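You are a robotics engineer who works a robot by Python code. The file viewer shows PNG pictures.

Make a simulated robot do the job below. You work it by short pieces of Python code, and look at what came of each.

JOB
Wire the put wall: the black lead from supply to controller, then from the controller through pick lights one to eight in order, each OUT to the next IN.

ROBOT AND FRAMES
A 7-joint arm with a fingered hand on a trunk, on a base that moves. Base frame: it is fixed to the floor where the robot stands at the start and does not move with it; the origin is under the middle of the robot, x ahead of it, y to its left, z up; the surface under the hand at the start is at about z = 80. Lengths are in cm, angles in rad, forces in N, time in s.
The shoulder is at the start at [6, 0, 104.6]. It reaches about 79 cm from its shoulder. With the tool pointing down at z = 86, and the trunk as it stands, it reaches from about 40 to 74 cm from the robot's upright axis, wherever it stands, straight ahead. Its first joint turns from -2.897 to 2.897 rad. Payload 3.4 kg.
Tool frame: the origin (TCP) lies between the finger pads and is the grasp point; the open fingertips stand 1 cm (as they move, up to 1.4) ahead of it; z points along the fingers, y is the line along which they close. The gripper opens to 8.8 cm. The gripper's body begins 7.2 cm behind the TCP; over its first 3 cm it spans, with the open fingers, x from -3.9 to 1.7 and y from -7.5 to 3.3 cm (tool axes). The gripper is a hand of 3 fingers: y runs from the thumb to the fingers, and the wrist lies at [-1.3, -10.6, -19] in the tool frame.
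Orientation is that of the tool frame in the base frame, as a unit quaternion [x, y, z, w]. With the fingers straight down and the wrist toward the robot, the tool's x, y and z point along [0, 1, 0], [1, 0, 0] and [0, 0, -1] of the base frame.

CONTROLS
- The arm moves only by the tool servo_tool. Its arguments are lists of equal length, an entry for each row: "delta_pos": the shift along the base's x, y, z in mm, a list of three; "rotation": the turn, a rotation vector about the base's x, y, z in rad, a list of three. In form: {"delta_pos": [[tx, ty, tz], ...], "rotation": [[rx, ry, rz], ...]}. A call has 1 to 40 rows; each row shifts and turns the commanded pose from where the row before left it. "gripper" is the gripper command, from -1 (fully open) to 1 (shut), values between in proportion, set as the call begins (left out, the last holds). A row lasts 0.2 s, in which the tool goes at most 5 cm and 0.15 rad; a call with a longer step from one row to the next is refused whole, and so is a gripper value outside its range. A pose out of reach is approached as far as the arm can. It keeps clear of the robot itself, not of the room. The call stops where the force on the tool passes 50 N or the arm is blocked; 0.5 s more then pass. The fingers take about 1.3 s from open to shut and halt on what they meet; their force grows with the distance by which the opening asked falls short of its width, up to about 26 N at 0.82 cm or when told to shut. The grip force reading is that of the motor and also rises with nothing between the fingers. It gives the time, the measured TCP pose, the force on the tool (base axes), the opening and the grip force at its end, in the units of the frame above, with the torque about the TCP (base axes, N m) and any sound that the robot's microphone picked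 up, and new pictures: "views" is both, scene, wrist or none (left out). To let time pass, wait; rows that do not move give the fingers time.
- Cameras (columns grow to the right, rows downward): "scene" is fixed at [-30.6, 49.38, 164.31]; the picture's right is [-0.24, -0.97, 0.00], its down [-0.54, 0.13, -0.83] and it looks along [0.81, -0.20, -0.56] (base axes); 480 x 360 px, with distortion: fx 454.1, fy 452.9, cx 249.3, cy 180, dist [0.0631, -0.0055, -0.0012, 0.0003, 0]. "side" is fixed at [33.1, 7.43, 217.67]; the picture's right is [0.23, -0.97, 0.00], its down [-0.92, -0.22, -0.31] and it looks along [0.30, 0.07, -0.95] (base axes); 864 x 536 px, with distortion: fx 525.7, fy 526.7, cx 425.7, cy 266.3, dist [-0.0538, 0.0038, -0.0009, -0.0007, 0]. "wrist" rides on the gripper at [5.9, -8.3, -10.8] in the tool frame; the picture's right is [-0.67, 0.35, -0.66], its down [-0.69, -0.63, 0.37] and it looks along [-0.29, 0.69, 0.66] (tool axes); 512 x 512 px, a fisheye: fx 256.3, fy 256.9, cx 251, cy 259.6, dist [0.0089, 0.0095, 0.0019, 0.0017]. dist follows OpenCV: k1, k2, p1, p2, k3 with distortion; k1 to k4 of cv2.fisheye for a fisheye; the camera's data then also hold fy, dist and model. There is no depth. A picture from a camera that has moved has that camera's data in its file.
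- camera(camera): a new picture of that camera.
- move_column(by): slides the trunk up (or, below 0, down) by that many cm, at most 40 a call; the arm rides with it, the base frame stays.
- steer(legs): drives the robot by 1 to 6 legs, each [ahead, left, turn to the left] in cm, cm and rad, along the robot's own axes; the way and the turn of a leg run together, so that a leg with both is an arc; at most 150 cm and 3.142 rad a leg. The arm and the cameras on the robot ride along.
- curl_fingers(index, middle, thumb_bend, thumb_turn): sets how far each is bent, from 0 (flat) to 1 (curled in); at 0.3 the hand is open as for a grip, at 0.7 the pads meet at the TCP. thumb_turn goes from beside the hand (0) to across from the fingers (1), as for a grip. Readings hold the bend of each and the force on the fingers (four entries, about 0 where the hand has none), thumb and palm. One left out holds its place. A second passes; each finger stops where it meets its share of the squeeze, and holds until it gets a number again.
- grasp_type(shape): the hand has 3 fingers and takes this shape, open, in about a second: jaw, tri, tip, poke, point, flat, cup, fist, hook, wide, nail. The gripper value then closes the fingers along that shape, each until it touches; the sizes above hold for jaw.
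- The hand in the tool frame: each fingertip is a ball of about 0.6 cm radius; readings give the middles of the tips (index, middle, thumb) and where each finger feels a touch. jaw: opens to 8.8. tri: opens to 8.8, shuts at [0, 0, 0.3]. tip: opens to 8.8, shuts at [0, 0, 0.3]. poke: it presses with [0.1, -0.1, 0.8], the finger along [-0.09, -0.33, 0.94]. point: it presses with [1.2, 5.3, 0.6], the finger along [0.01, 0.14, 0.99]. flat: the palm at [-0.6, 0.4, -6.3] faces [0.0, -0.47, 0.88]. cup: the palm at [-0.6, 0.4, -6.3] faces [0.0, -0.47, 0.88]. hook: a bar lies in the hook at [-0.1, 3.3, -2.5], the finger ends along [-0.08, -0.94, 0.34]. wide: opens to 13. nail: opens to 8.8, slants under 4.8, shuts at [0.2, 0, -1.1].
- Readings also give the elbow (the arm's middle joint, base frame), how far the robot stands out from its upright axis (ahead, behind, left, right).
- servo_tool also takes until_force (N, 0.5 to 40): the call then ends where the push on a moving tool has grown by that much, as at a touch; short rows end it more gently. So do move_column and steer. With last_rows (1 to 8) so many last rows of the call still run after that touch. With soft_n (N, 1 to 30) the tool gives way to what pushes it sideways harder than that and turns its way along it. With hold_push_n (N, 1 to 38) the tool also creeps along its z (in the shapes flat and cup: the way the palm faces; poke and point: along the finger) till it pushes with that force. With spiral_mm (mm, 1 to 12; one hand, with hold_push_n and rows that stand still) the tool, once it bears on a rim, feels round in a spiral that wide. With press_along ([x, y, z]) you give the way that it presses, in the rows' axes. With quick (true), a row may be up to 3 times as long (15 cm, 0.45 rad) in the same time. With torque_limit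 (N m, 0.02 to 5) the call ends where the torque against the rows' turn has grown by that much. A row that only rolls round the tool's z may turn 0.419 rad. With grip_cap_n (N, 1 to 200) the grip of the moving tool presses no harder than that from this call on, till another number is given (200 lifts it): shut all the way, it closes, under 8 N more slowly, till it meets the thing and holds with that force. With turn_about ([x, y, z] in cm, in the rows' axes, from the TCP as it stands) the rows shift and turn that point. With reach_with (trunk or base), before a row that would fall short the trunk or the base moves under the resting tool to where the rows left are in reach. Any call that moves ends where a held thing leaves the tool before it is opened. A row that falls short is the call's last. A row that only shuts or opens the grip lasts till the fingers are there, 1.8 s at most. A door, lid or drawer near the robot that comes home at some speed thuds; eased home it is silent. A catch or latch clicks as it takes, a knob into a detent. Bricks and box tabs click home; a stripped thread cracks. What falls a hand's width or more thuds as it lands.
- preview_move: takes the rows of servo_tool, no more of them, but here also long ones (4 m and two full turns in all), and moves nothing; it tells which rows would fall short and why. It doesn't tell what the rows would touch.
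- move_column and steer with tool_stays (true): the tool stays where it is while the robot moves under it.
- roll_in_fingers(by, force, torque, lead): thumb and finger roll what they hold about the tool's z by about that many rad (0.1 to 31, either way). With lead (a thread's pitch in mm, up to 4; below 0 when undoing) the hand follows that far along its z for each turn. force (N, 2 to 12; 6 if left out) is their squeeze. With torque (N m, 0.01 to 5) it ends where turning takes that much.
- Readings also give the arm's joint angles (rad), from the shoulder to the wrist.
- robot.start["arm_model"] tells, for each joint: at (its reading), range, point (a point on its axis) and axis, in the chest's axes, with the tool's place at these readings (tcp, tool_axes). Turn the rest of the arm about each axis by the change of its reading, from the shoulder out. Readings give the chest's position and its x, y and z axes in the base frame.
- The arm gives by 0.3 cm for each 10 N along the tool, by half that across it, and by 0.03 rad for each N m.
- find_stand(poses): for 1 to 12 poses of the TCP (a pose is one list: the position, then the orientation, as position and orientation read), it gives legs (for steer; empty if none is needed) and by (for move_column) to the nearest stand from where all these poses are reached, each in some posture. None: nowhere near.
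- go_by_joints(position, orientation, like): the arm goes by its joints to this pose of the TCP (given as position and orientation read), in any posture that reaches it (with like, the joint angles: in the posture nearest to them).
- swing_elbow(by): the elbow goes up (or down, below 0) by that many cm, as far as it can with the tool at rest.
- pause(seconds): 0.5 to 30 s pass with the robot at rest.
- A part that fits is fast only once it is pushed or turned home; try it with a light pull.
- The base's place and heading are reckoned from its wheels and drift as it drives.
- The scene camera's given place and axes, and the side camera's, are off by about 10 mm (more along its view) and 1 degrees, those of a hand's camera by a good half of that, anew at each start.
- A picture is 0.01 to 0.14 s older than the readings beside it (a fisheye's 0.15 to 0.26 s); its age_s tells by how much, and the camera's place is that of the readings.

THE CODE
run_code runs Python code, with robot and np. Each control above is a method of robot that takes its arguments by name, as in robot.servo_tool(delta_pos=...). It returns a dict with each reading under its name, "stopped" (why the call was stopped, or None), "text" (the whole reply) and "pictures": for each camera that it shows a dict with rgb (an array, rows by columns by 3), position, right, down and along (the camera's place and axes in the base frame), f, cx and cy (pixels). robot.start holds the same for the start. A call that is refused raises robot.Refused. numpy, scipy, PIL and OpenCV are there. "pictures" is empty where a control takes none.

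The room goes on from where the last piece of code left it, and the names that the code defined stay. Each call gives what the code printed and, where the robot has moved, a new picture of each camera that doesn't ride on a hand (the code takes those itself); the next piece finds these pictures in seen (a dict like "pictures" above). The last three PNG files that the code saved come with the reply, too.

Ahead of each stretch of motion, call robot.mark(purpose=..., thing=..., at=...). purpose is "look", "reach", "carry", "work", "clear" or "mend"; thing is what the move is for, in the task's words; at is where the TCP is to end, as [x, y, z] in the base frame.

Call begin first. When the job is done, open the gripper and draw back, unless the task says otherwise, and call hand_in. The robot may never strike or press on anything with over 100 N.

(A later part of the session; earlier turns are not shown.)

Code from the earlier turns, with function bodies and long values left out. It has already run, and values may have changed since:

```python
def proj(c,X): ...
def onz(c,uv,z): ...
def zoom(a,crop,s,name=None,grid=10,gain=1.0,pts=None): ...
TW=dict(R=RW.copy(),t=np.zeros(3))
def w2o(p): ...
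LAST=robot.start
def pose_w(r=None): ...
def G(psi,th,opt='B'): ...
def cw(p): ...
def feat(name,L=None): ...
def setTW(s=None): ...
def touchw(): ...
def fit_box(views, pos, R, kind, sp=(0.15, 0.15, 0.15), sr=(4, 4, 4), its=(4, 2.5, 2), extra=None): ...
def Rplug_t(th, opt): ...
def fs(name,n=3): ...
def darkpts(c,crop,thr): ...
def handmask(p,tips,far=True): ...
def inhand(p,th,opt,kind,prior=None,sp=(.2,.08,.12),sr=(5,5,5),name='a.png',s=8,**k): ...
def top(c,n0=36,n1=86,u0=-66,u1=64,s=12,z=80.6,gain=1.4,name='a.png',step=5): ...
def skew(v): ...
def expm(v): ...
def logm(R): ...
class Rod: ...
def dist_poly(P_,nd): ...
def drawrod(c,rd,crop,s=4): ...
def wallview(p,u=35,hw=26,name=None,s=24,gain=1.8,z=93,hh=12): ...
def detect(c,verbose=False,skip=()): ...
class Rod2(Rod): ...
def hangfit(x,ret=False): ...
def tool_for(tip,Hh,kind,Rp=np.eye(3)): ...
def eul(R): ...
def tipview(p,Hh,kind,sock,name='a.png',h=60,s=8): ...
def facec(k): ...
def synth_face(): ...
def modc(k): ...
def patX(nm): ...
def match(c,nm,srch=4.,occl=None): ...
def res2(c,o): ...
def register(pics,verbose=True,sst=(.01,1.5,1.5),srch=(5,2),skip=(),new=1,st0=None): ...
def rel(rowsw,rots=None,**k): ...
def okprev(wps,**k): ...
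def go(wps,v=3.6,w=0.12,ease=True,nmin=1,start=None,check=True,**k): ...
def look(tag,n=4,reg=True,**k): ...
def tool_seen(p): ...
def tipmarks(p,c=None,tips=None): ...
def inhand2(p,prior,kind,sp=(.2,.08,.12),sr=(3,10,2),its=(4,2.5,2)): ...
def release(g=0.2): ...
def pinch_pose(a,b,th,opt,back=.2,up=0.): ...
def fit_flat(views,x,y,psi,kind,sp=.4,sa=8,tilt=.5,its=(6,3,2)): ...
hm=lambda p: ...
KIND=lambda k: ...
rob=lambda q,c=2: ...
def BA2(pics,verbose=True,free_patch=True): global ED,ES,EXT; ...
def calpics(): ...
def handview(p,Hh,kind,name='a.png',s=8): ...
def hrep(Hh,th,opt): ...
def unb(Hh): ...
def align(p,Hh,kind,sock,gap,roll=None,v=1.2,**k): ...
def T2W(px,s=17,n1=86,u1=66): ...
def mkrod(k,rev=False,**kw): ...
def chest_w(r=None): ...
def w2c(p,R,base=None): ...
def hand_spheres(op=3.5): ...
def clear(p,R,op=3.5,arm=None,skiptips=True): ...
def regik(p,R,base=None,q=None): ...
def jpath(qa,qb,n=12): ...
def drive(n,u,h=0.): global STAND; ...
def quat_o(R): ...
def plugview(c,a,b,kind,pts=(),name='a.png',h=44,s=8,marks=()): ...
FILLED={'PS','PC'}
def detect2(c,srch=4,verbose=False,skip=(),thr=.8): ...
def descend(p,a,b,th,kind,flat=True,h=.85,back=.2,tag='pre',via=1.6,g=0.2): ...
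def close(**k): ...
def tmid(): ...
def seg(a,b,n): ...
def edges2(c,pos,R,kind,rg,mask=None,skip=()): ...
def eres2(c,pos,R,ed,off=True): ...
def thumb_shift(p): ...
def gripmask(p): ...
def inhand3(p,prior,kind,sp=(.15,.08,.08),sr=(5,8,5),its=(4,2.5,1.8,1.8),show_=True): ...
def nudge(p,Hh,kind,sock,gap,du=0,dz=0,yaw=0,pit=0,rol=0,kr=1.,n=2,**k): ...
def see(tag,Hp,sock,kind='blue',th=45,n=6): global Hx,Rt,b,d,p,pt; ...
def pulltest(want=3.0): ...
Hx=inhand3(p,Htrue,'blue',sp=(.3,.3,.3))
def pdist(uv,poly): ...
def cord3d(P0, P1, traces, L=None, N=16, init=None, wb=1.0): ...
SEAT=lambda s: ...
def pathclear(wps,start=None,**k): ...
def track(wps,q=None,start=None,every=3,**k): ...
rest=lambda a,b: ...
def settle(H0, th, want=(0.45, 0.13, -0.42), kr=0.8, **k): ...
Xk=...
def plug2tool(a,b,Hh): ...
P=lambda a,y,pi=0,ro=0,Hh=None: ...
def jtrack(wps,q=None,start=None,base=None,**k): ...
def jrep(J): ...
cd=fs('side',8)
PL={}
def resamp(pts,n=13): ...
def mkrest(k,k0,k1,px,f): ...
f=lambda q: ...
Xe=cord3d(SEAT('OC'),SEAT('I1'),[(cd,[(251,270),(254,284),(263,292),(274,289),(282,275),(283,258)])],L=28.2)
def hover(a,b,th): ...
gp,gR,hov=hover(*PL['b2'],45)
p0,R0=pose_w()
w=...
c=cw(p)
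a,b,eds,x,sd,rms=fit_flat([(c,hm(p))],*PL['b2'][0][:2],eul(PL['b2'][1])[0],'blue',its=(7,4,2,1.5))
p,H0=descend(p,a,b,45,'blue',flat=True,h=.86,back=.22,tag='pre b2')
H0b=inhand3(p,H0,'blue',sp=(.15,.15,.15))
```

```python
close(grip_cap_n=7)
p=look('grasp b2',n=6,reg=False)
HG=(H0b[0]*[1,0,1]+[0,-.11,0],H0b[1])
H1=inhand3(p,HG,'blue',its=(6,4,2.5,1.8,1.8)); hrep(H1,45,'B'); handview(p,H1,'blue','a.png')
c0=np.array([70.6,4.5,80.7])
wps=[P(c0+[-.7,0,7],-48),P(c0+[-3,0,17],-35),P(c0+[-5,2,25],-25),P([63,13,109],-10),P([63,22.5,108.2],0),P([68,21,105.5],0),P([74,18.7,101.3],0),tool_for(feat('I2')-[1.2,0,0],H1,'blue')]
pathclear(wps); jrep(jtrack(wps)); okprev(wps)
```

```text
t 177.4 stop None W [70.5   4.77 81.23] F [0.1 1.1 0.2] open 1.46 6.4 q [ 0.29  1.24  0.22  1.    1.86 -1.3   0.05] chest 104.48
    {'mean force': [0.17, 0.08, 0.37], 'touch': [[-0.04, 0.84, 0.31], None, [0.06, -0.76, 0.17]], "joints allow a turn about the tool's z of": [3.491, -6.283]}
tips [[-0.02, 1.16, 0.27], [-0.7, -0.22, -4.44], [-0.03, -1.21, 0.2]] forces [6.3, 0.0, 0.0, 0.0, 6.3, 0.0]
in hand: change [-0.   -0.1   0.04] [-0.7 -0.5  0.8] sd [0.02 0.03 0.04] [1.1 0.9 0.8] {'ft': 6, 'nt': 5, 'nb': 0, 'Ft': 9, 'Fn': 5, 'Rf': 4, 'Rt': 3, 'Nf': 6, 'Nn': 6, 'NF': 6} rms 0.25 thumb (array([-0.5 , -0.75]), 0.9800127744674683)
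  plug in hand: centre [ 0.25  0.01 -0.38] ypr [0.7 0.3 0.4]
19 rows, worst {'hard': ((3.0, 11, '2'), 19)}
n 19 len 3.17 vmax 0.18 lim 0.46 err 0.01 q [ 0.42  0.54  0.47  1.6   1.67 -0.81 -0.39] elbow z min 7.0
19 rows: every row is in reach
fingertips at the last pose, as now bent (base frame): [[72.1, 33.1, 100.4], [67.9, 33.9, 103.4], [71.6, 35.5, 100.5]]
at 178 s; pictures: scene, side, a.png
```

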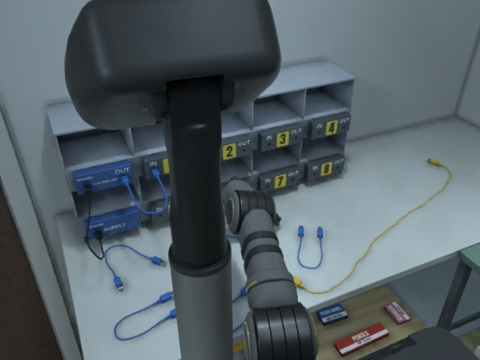

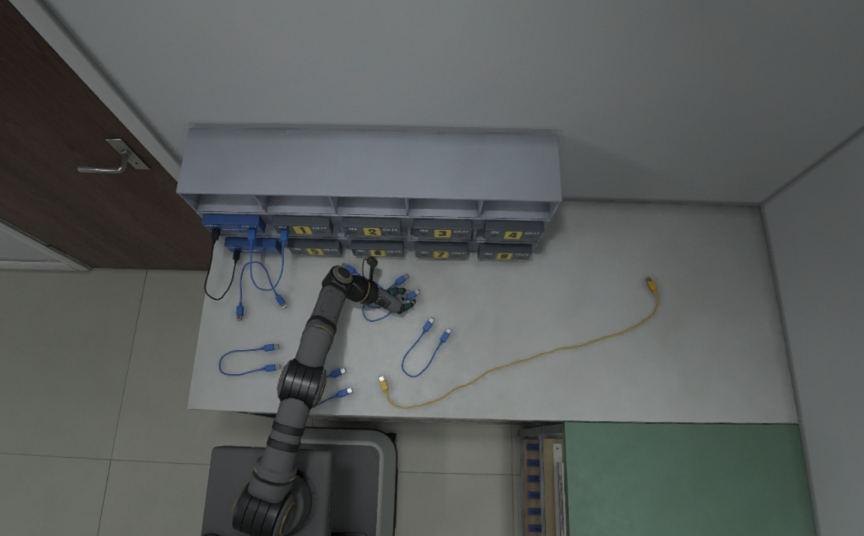

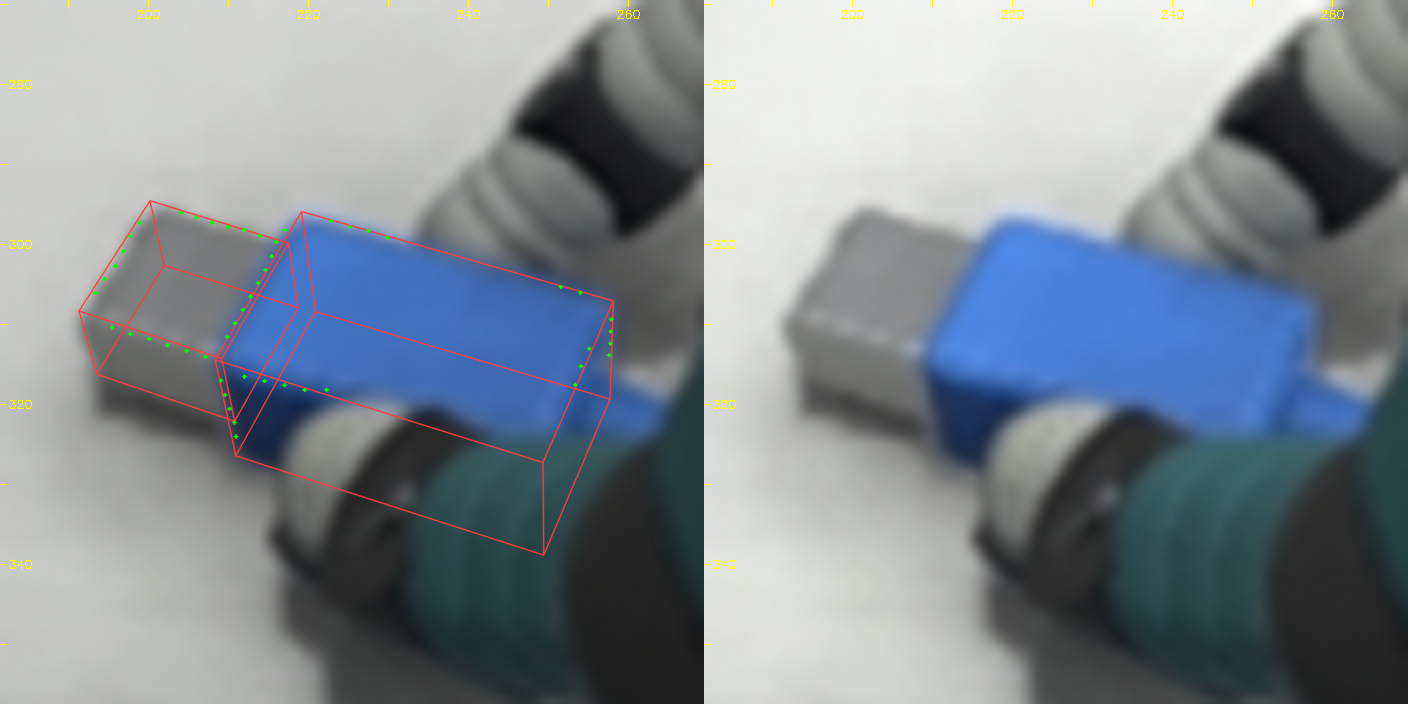

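```python
robot.mark(purpose='carry',thing='second blue lead to pick light 2 IN',at=w2o(wps[-1][0]).tolist())
go(wps,v=2.2,grip_cap_n=13.5)
see('pre I2',H1,'I2')
_=handview(p,Hx,'blue','b.png')
```

```text
t 184.3 stop None W [ 76.71  18.24 100.55] F [-1.  -1.2  0.7] open 1.2 13.6 q [ 0.4   0.54  0.44  1.6   1.69 -0.8  -0.4 ] chest 104.47
    {'touch': [[0.12, 0.84, 0.35], None, [0.06, -0.78, 0.25]], "joints allow a turn about the tool's z of": [4.712, -6.283]}
   err [-0.07 -0.08 -0.1 ] [0.22 0.03 0.06]
stand 3 [0.204 0.176 0.872] change [ 0.    -0.002 -0.032] sd [0.001 0.063 0.081] cost 43.7
   pre I2 [ 0.018 -0.016 -0.052 -0.001  0.    -0.001] {'o1': 0.2, 'O1': 0.5, 'L2': 0.0, 'i2': 0.4, 'o2': 0.3, 'I2': 0.6, 'O2': 0.6, 'L3': 0.3, 'i3': 0.4, 'o3': 0.3, 'I3': 0.4, 'o5': 0.3, 'O5': 0.3, 'i6': 0.3, 'I6': 0.1, 'i7': 1.0}
in hand: change [ 0.1  -0.11  0.06] [ 1.6 -3.4 -1.6] sd [0.02 0.03 0.04] [1.1 1.1 0.9] {'ft': 8, 'nt': 5, 'nb': 1, 'Ft': 8, 'Fn': 3, 'Rf': 4, 'Rt': 2, 'Nf': 2, 'Nn': 6, 'NF': 5} rms 0.32 thumb (array([-1.  , -2.25]), 0.9784348607063293)
  plug in hand: centre [ 0.36 -0.   -0.36] ypr [-1.   3.6  2.1]
tip - socket [-1.21 -0.11  0.  ] plug ypr [-1.7  3.4  1.7] | tool seen - read [-0.05  0.06 -0.06]
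[[0.11, 1.12, 0.33], [-0.68, -0.23, -4.89], [0.06, -1.22, 0.19]] [11.6, 0.1, 0.1, 0.0, 11.7, 0.0]
at 184 s; pictures: scene, side, a.png, b.png
```

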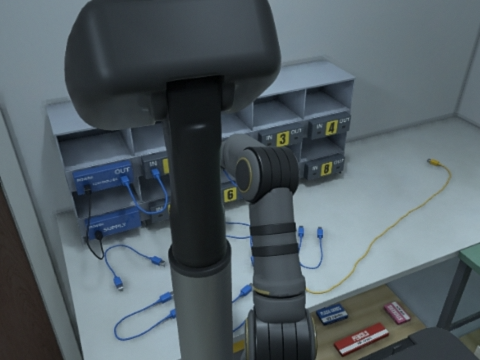

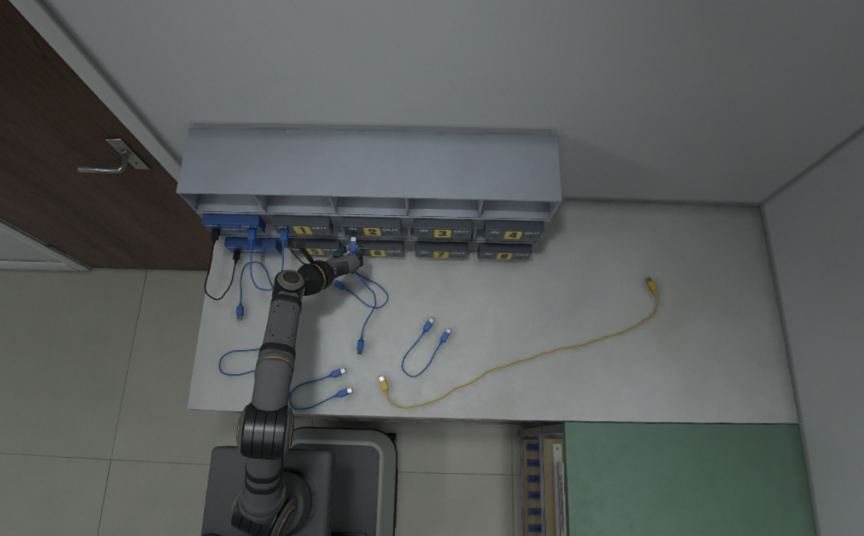

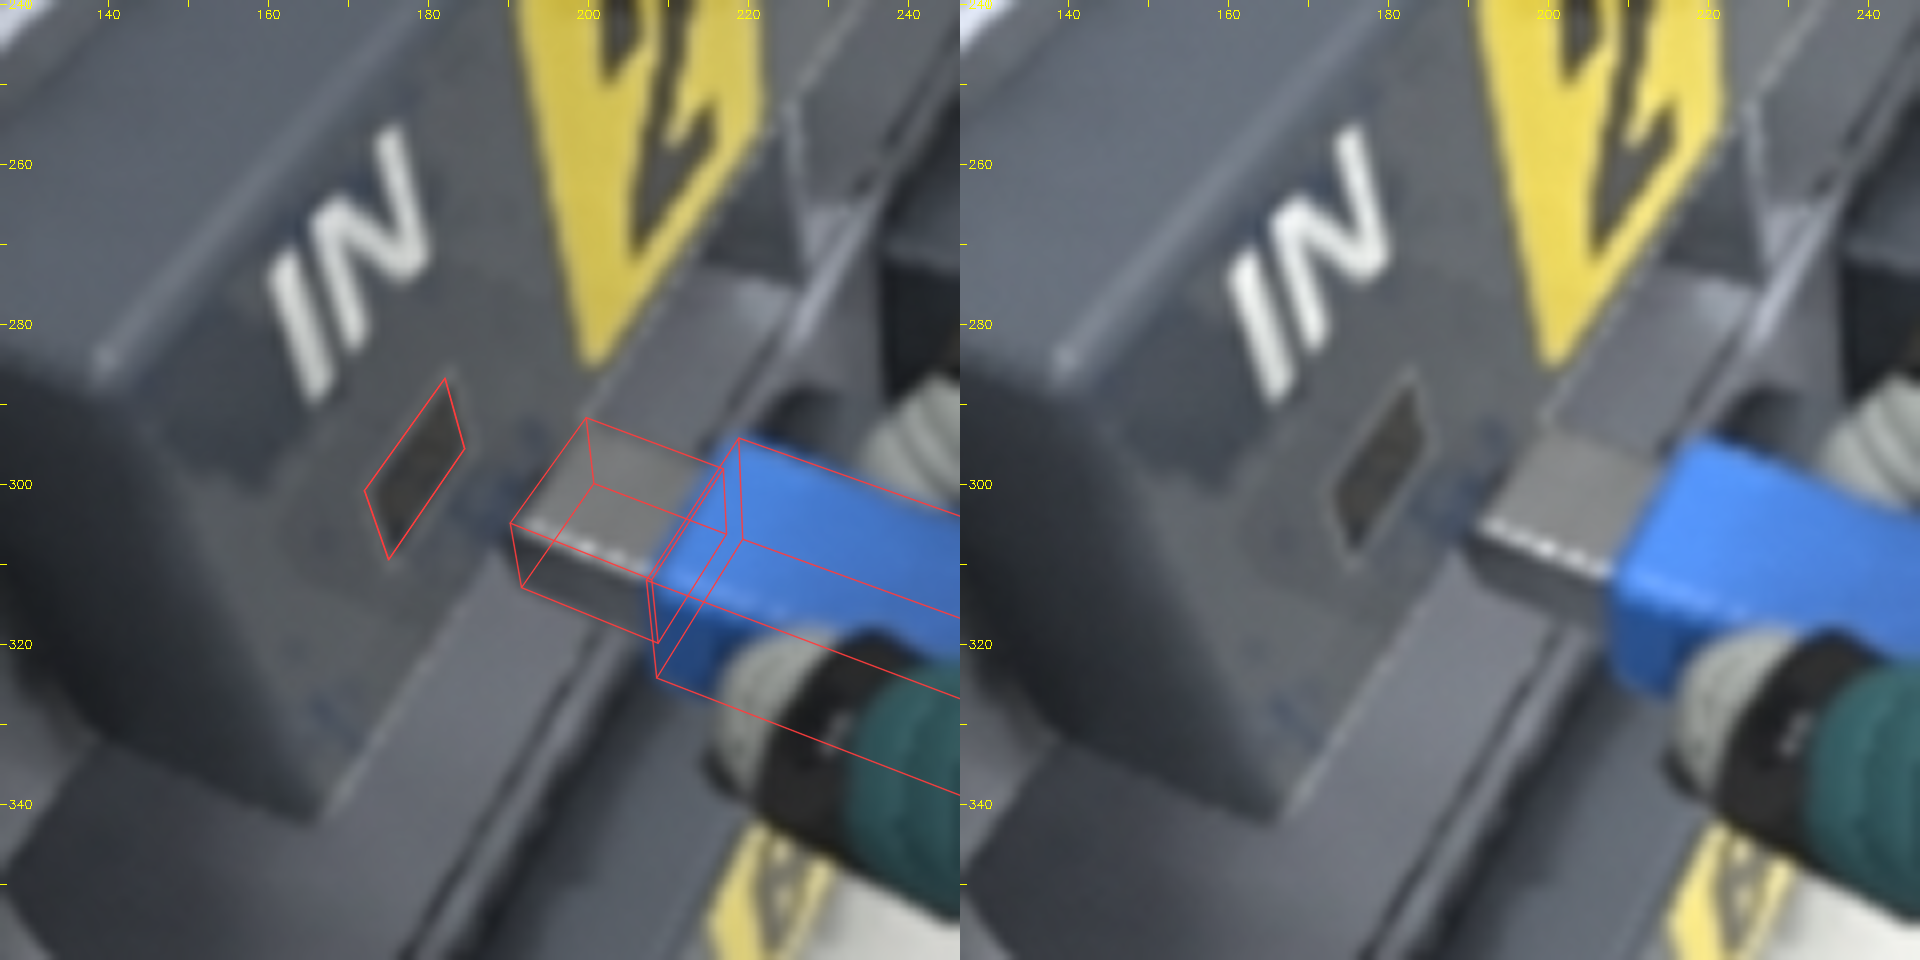

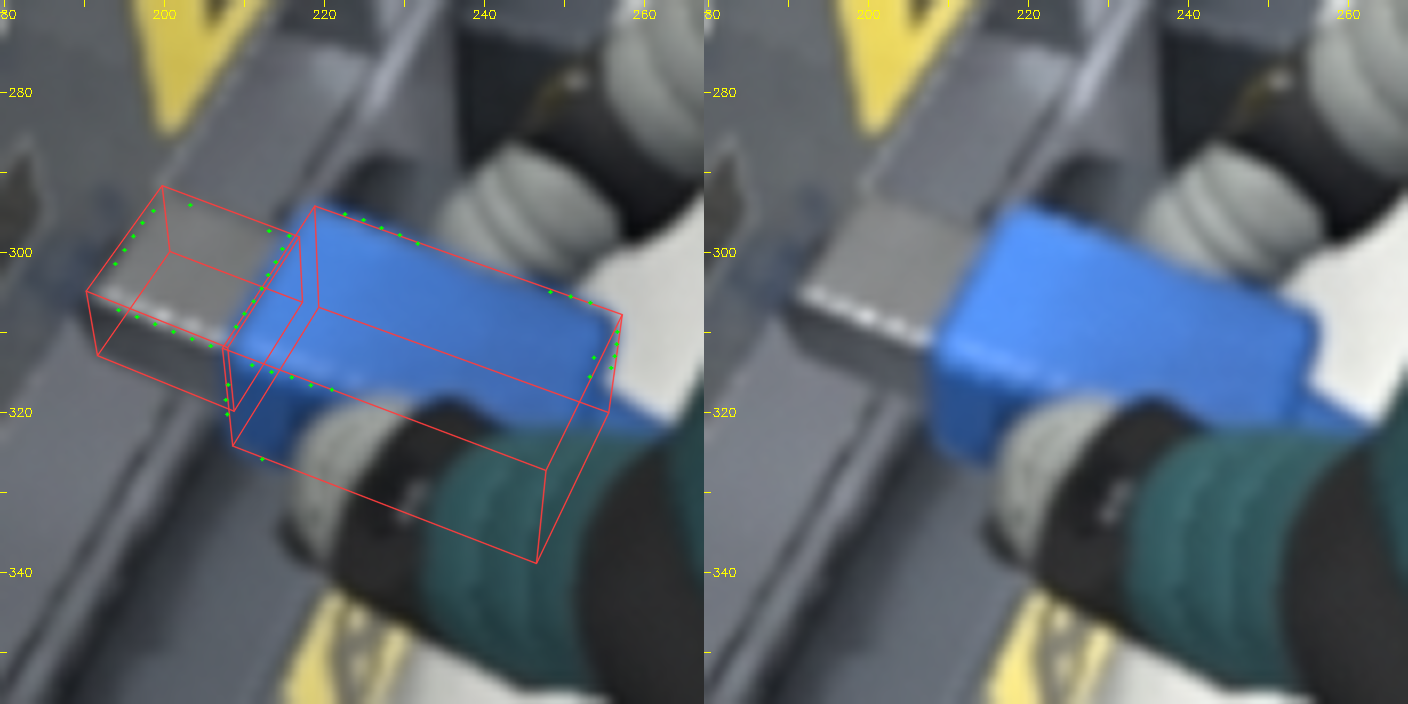

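```python
robot.mark(purpose='work',thing='second blue lead plug into pick light 2 IN',at=w2o(tool_for(feat('I2')+[1.2,0,0],Hx,'blue')[0]).tolist())
nudge(p,Hx,'blue','I2',.28,du=-.07,dz=-.07,yaw=-1,n=3)
see('I2 gap',Hx,'I2')
```

```text
nudge [0.94 0.01 0.1 ] [-1.6  3.4  0.7]
t 185.6 stop None W [ 77.74  18.23 100.61] F [ 0.   0.  -0.2] open 1.2 13.2 q [ 0.39  0.59  0.46  1.5   1.74 -0.86 -0.54] chest 104.47
    {'touch': [[0.09, 0.8, 0.32], None, [0.1, -0.79, 0.14]], "joints allow a turn about the tool's z of": [1.222, -3.491]}
stand 3 [0.204 0.166 0.893] change [ 0.    -0.009  0.021] sd [0.001 0.06  0.084] cost 41.3
   I2 gap [-0.003 -0.019 -0.06   0.002 -0.     0.   ] {'o1': 0.1, 'O1': 0.6, 'L2': 0.1, 'i2': 0.3, 'o2': 0.1, 'O2': 0.7, 'L3': 0.5, 'i3': 0.2, 'I3': 0.1, 'o5': 0.2, 'i6': 0.3, 'I6': 1.2}
in hand: change [ 0.1  -0.12  0.05] [-0.7 -4.1  1.9] sd [0.02 0.04 0.05] [1.2 1.2 0.9] {'ft': 7, 'nt': 4, 'nb': 1, 'Ft': 8, 'Fn': 3, 'Rf': 4, 'Rt': 0, 'Nf': 3, 'Nn': 6, 'NF': 6} rms 0.38 thumb (array([-1.25, -2.25]), 0.9707857370376587)
  plug in hand: centre [ 0.35 -0.02 -0.38] ypr [0.8 7.8 1.2]
tip - socket [-0.24  0.04  0.07] plug ypr [ 0.9  4.  -0.6] | tool seen - read [-0.08  0.16 -0.05]
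[[0.11, 1.12, 0.33], [-0.68, -0.23, -4.89], [0.06, -1.22, 0.19]] [11.7, 0.0, 0.0, 0.0, 11.7, 0.1]
at 186 s; pictures: scene, side, a.png
```

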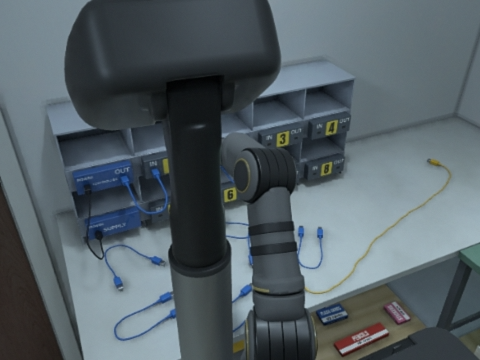

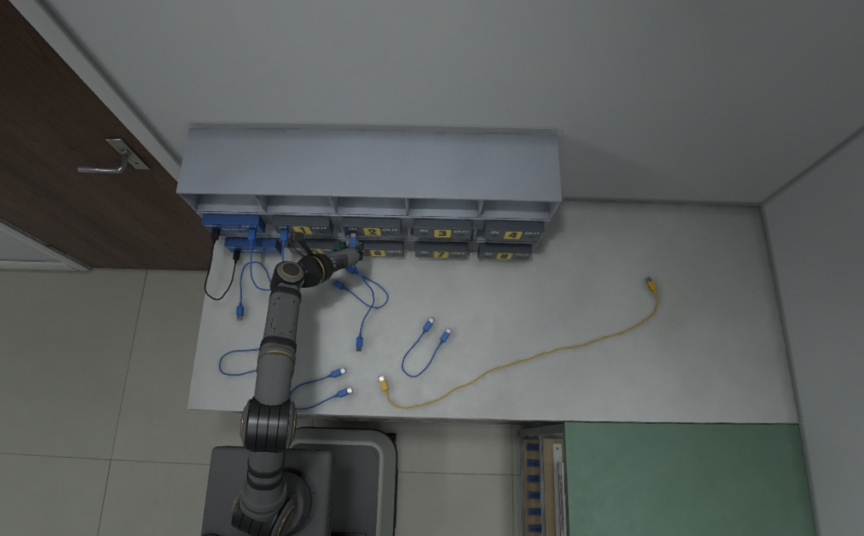

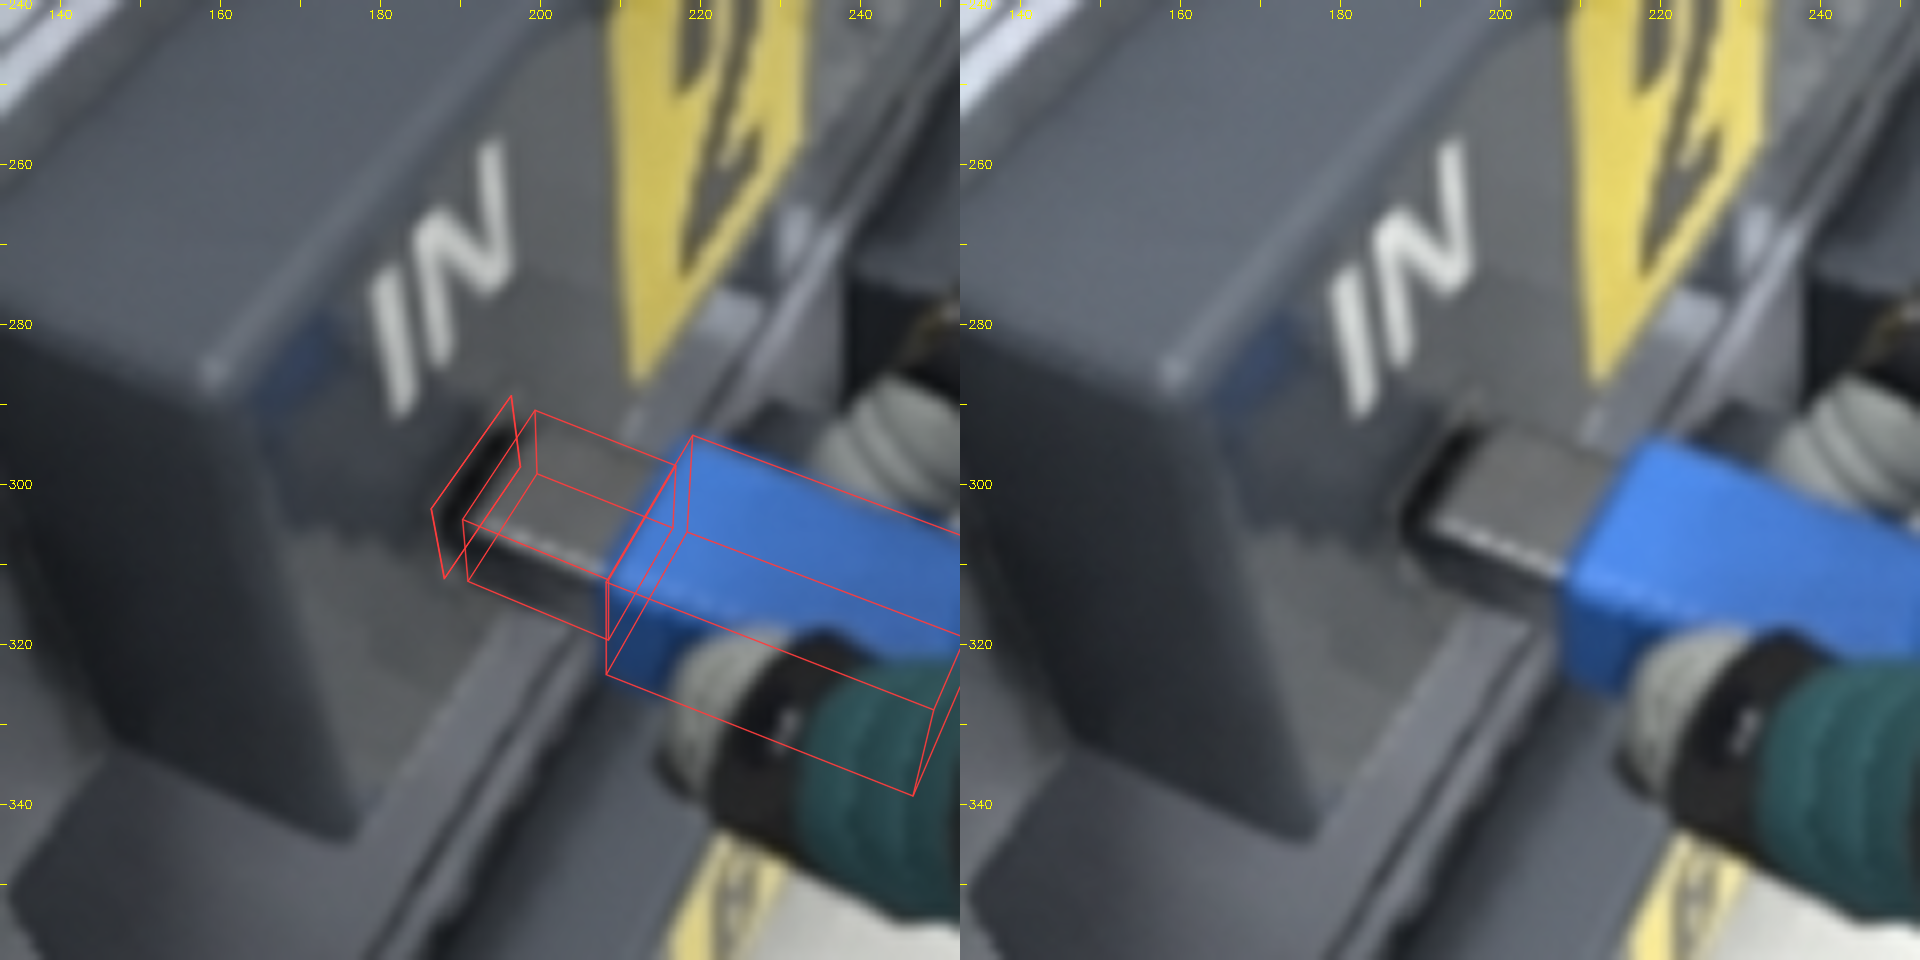

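```python
def feed(du=0,dz=0,pit=0,yaw=0,F=7,n=13):
    # the first two rows finish the line-up (turning about the nose), the rest go straight in
    rv=np.radians([0,-pit,yaw]); dp=np.array([.1,du,dz])-np.cross(rv,[2.8,0,-.35])
    return rel([dp/2]*2+[[.12,0,0]]*n,[rv/2]*2+[[0,0,0]]*n,until_force=F)
feed(-.05,-.03,pit=-1.5)
see('I2 fed',Hx,'I2')
```

```text
t 189.1 stop stopped in row 12: the force on the tool changed by as much as was asked; the commanded pose now lies on the row's line, as far along as the tool got W [ 78.66  18.06 100.69] F [-0.6  0.   0.3] open 1.16 13.8 q [ 0.38  0.63  0.46  1.43  1.78 -0.88 -0.61] chest 104.47
    {'touch': [[0.24, 0.81, 0.3], None, [0.23, -0.8, 0.28]], "joints allow a turn about the tool's z of": [1.047, -1.745], 'stopped in row 12': "the force on the tool changed by as much as was asked; the commanded pose now lies on the row's line, as far along as the tool got"}
stand 3 [0.203 0.161 0.937] change [-0.001 -0.006  0.044] sd [0.001 0.058 0.088] cost 42.3
   I2 fed [ 0.032 -0.009 -0.039  0.003 -0.001  0.   ] {'o1': 0.1, 'O1': 0.8, 'L2': 0.1, 'i2': 0.3, 'o2': 0.2, 'L3': 0.8, 'i3': 0.2, 'I3': 0.6, 'o5': 0.3, 'i6': 0.3, 'I6': 1.1}
in hand: change [ 0.14 -0.07  0.1 ] [-2.2 -1.4  3.4] sd [0.02 0.04 0.05] [1.3 1.2 0.8] {'ft': 7, 'nt': 3, 'nb': 1, 'Ft': 9, 'Fn': 5, 'Rf': 4, 'Rt': 0, 'Nf': 4, 'Nn': 4, 'NF': 3} rms 0.27 thumb (array([-1.5 , -2.75]), 0.9639582633972168)
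  plug in hand: centre [ 0.38  0.04 -0.31] ypr [ 4.2  9.2 -1.5]
tip - socket [0.53 0.09 0.18] plug ypr [ 4.1  3.9 -3.1] | tool seen - read [-0.23  0.14 -0.06]
[[0.23, 1.12, 0.32], [-0.68, -0.23, -4.89], [0.06, -1.22, 0.19]] [11.8, 0.0, 0.0, 0.1, 11.6, 0.1]
at 189 s; pictures: scene, side, a.png
```

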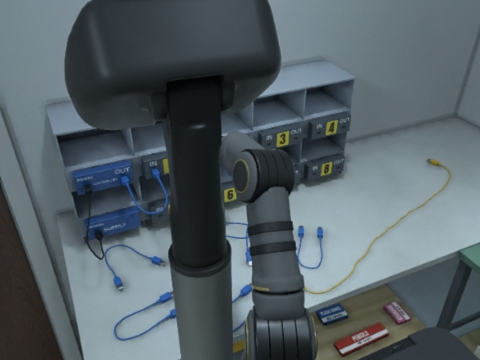

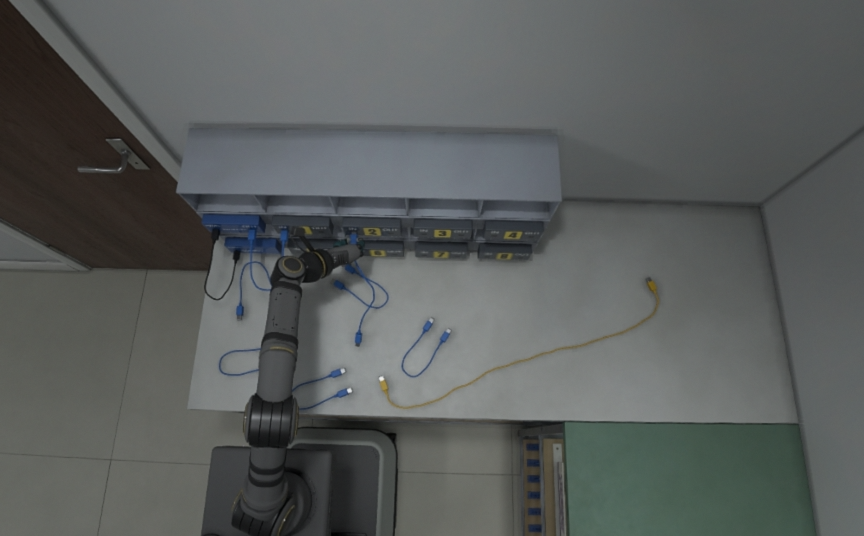

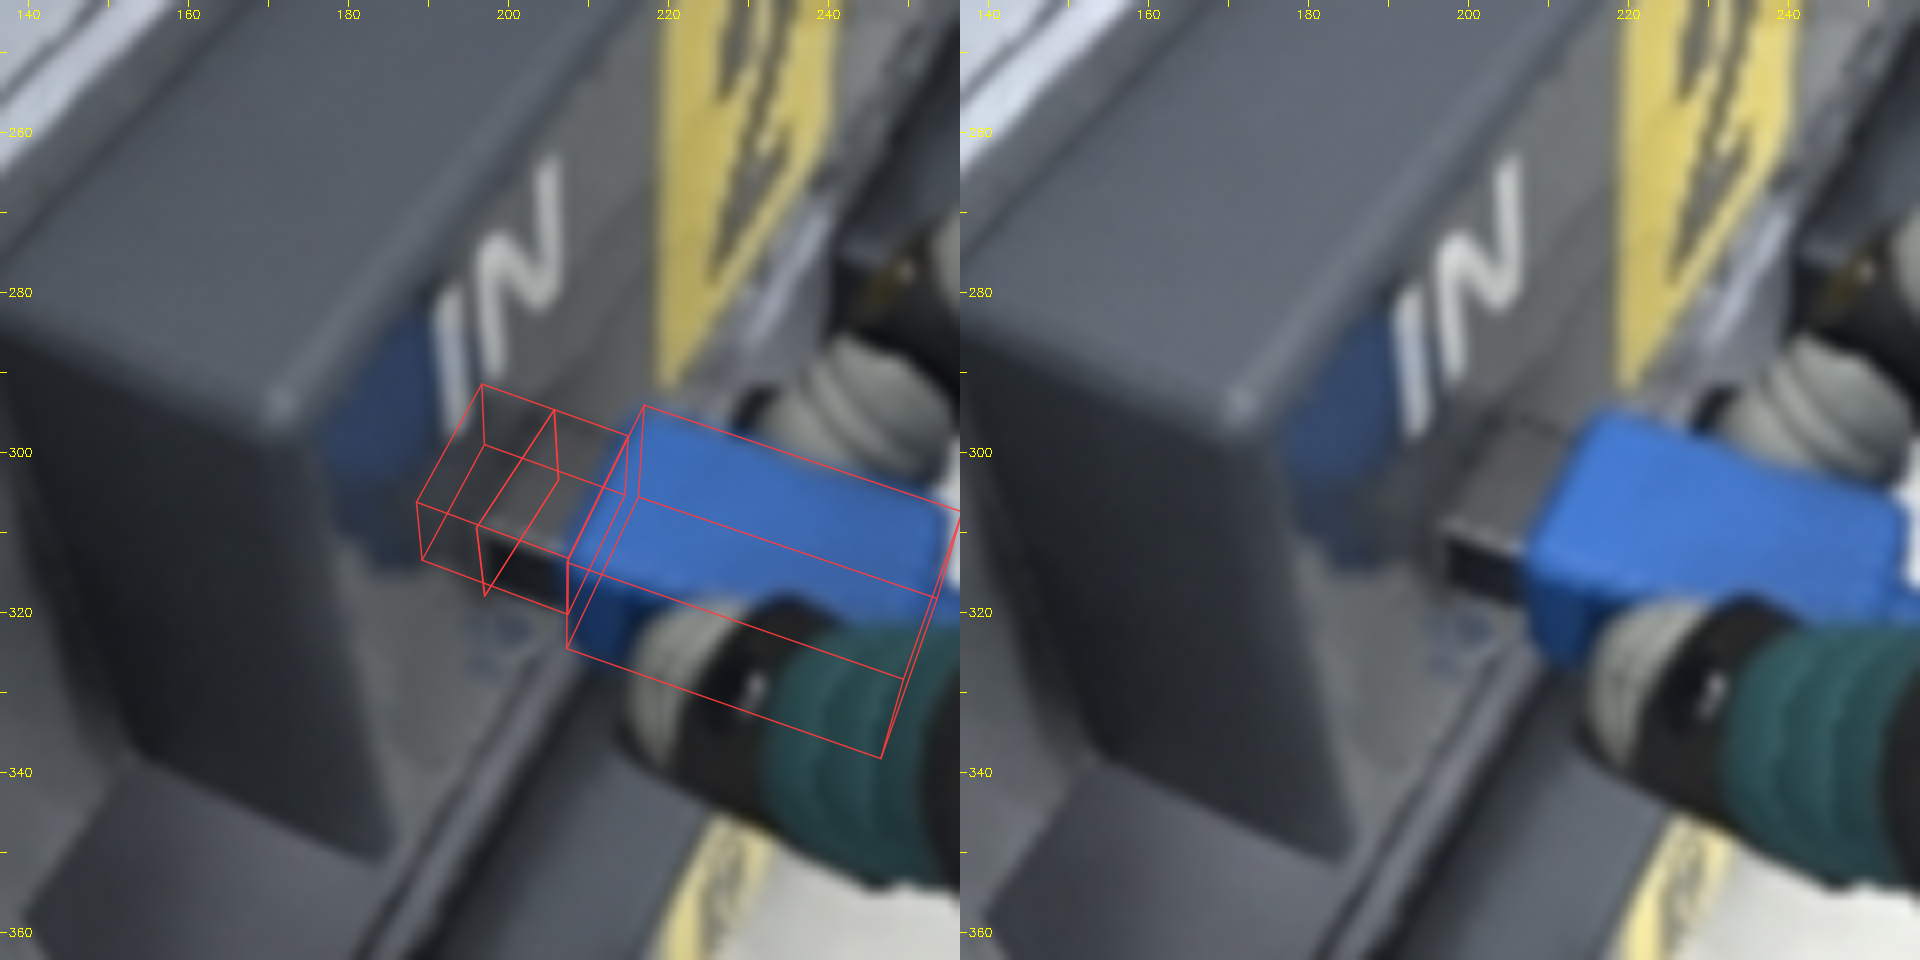

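```python
def home(sock,depth,du=0,dz=0,F=21,kind='blue'):
    global p
    F0=-(TW['R'].T@np.array(LAST['contact_force']))[0]; tot=(1.2-depth)+(F+1-max(F0,0))/17.; n=int(np.ceil(tot/.14))
    r=rel([[tot/n,du/4,dz/4]]*4+[[tot/n,0,0]]*(n-4),until_force=F-max(F0,0),grip_cap_n=200)
    ok=bool(r.get('heard'))
    if ok: pulltest(); FILLED.add(sock)
    p=look(sock+' home',n=4); a0,b0=SEAT(sock); plugview(cw(p),a0,b0,kind,(),'a.png',h=55); return ok
home('I2',.5,du=.06)
```

```text
t 192.3 stop None W [ 79.79  18.28 100.96] F [-19.1   3.4   0.1] open 1.02 26.0 q [ 0.36  0.7   0.47  1.31  1.79 -0.92 -0.66] chest 104.41
    {'touch': [[0.04, 0.78, 0.33], None, [-0.37, -0.85, 0.15]], "joints allow a turn about the tool's z of": [0.698, -1.745], 'heard': 'snap'}
t 193.4 stop None W [ 79.56  18.24 100.82] F [ 2.5 -0.9  2.3] open 1.01 25.6 q [ 0.37  0.66  0.46  1.37  1.78 -0.9  -0.63] chest 104.42
    {'mean force': [2.22, -0.39, 1.74], 'touch': [[0.15, 0.8, 0.31], None, [-0.16, -0.76, 0.2]], "joints allow a turn about the tool's z of": [0.873, -1.745]}
PULL 1.16 [ 2.1 -0.8  1.7] None
stand 3 [0.204 0.167 0.872] change [ 0.001  0.006 -0.064] sd [0.001 0.056 0.094] cost 44.8
   I2 home [ 0.089 -0.008  0.058  0.002 -0.    -0.002] {'o1': 0.3, 'O1': 0.8, 'L2': 0.2, 'i2': 0.4, 'o2': 0.3, 'L3': 0.6, 'o5': 0.3}
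at 193 s; pictures: scene, side, a.png
```

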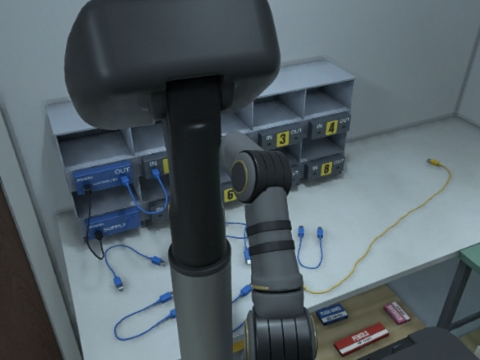

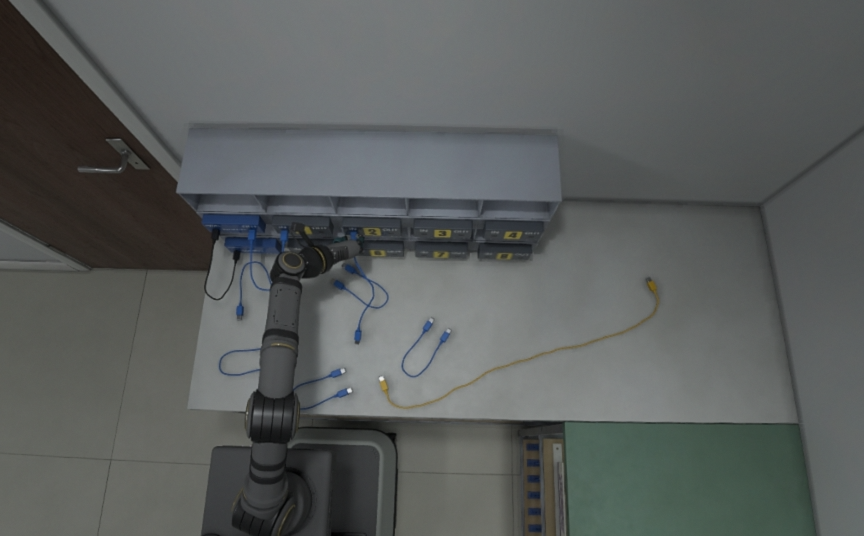

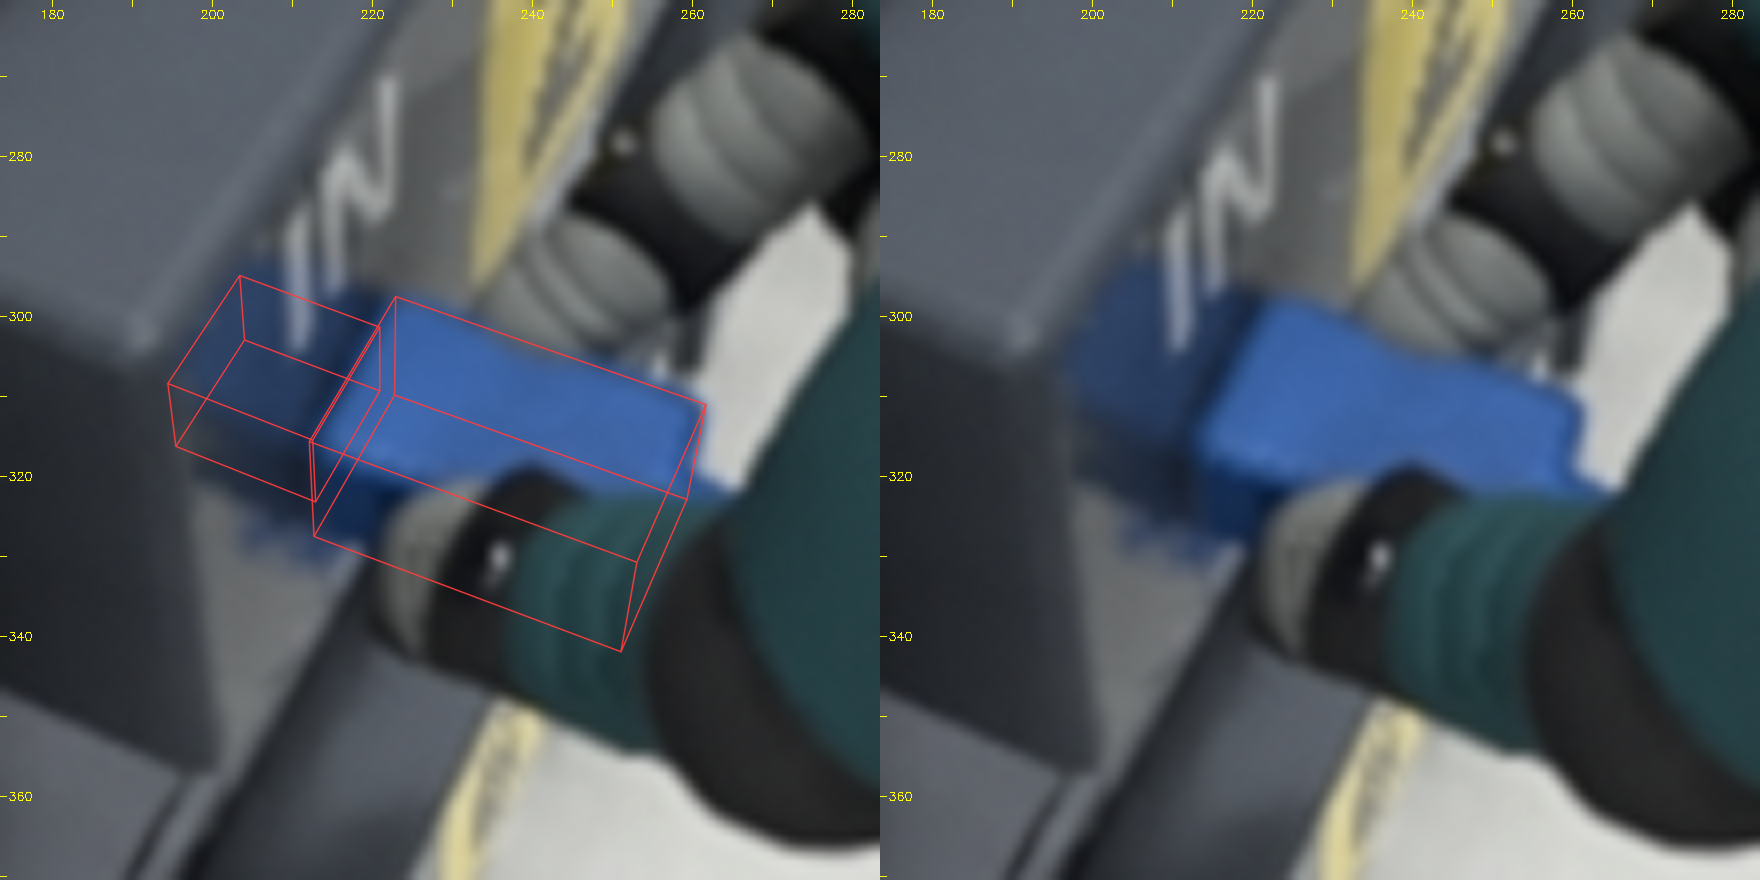

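```python
robot.mark(purpose='clear',thing='second blue lead plug in pick light 2 IN',at=w2o(pose_w()[0]).tolist())
release(0.2)
cd=fs('side',6); cs=fs('scene',4)
p=look('I2 released',n=4); c=cw(p)
X=onz(cd,np.array([[357.5,337.5]]),81.8)[0]; print(X,proj(c,X),proj(cs,X))
zoom(cd['flt'],(310,230,410,360),8,'a.png',gain=1.6)
zoom(p['flt'],(256,256,512,512),4,'b.png',gain=1.2,grid=10);
```

```text
t 195.0 stop None W [ 79.33  18.25 100.78] F [-0.   0.4 -0.2] open 3.45 0.0 q [ 0.37  0.66  0.46  1.37  1.78 -0.9  -0.63] chest 104.42
    {'mean force': [0.69, 0.27, 0.71], "joints allow a turn about the tool's z of": [0.873, -1.745]}
stand 3 [0.204 0.157 0.862] change [-0.    -0.01  -0.011] sd [0.001 0.059 0.095] cost 39.6
   I2 released [-0.03  -0.003  0.082 -0.     0.     0.   ] {'o1': 0.2, 'O1': 0.8, 'L2': 0.1, 'i2': 0.5, 'o2': 0.2, 'L3': 0.7, 'o5': 0.2}
[58.415 18.175 81.8  ] [[388.961 448.929]] [[248.751 255.88 ]]
at 195 s; pictures: scene, side, a.png, b.png
```

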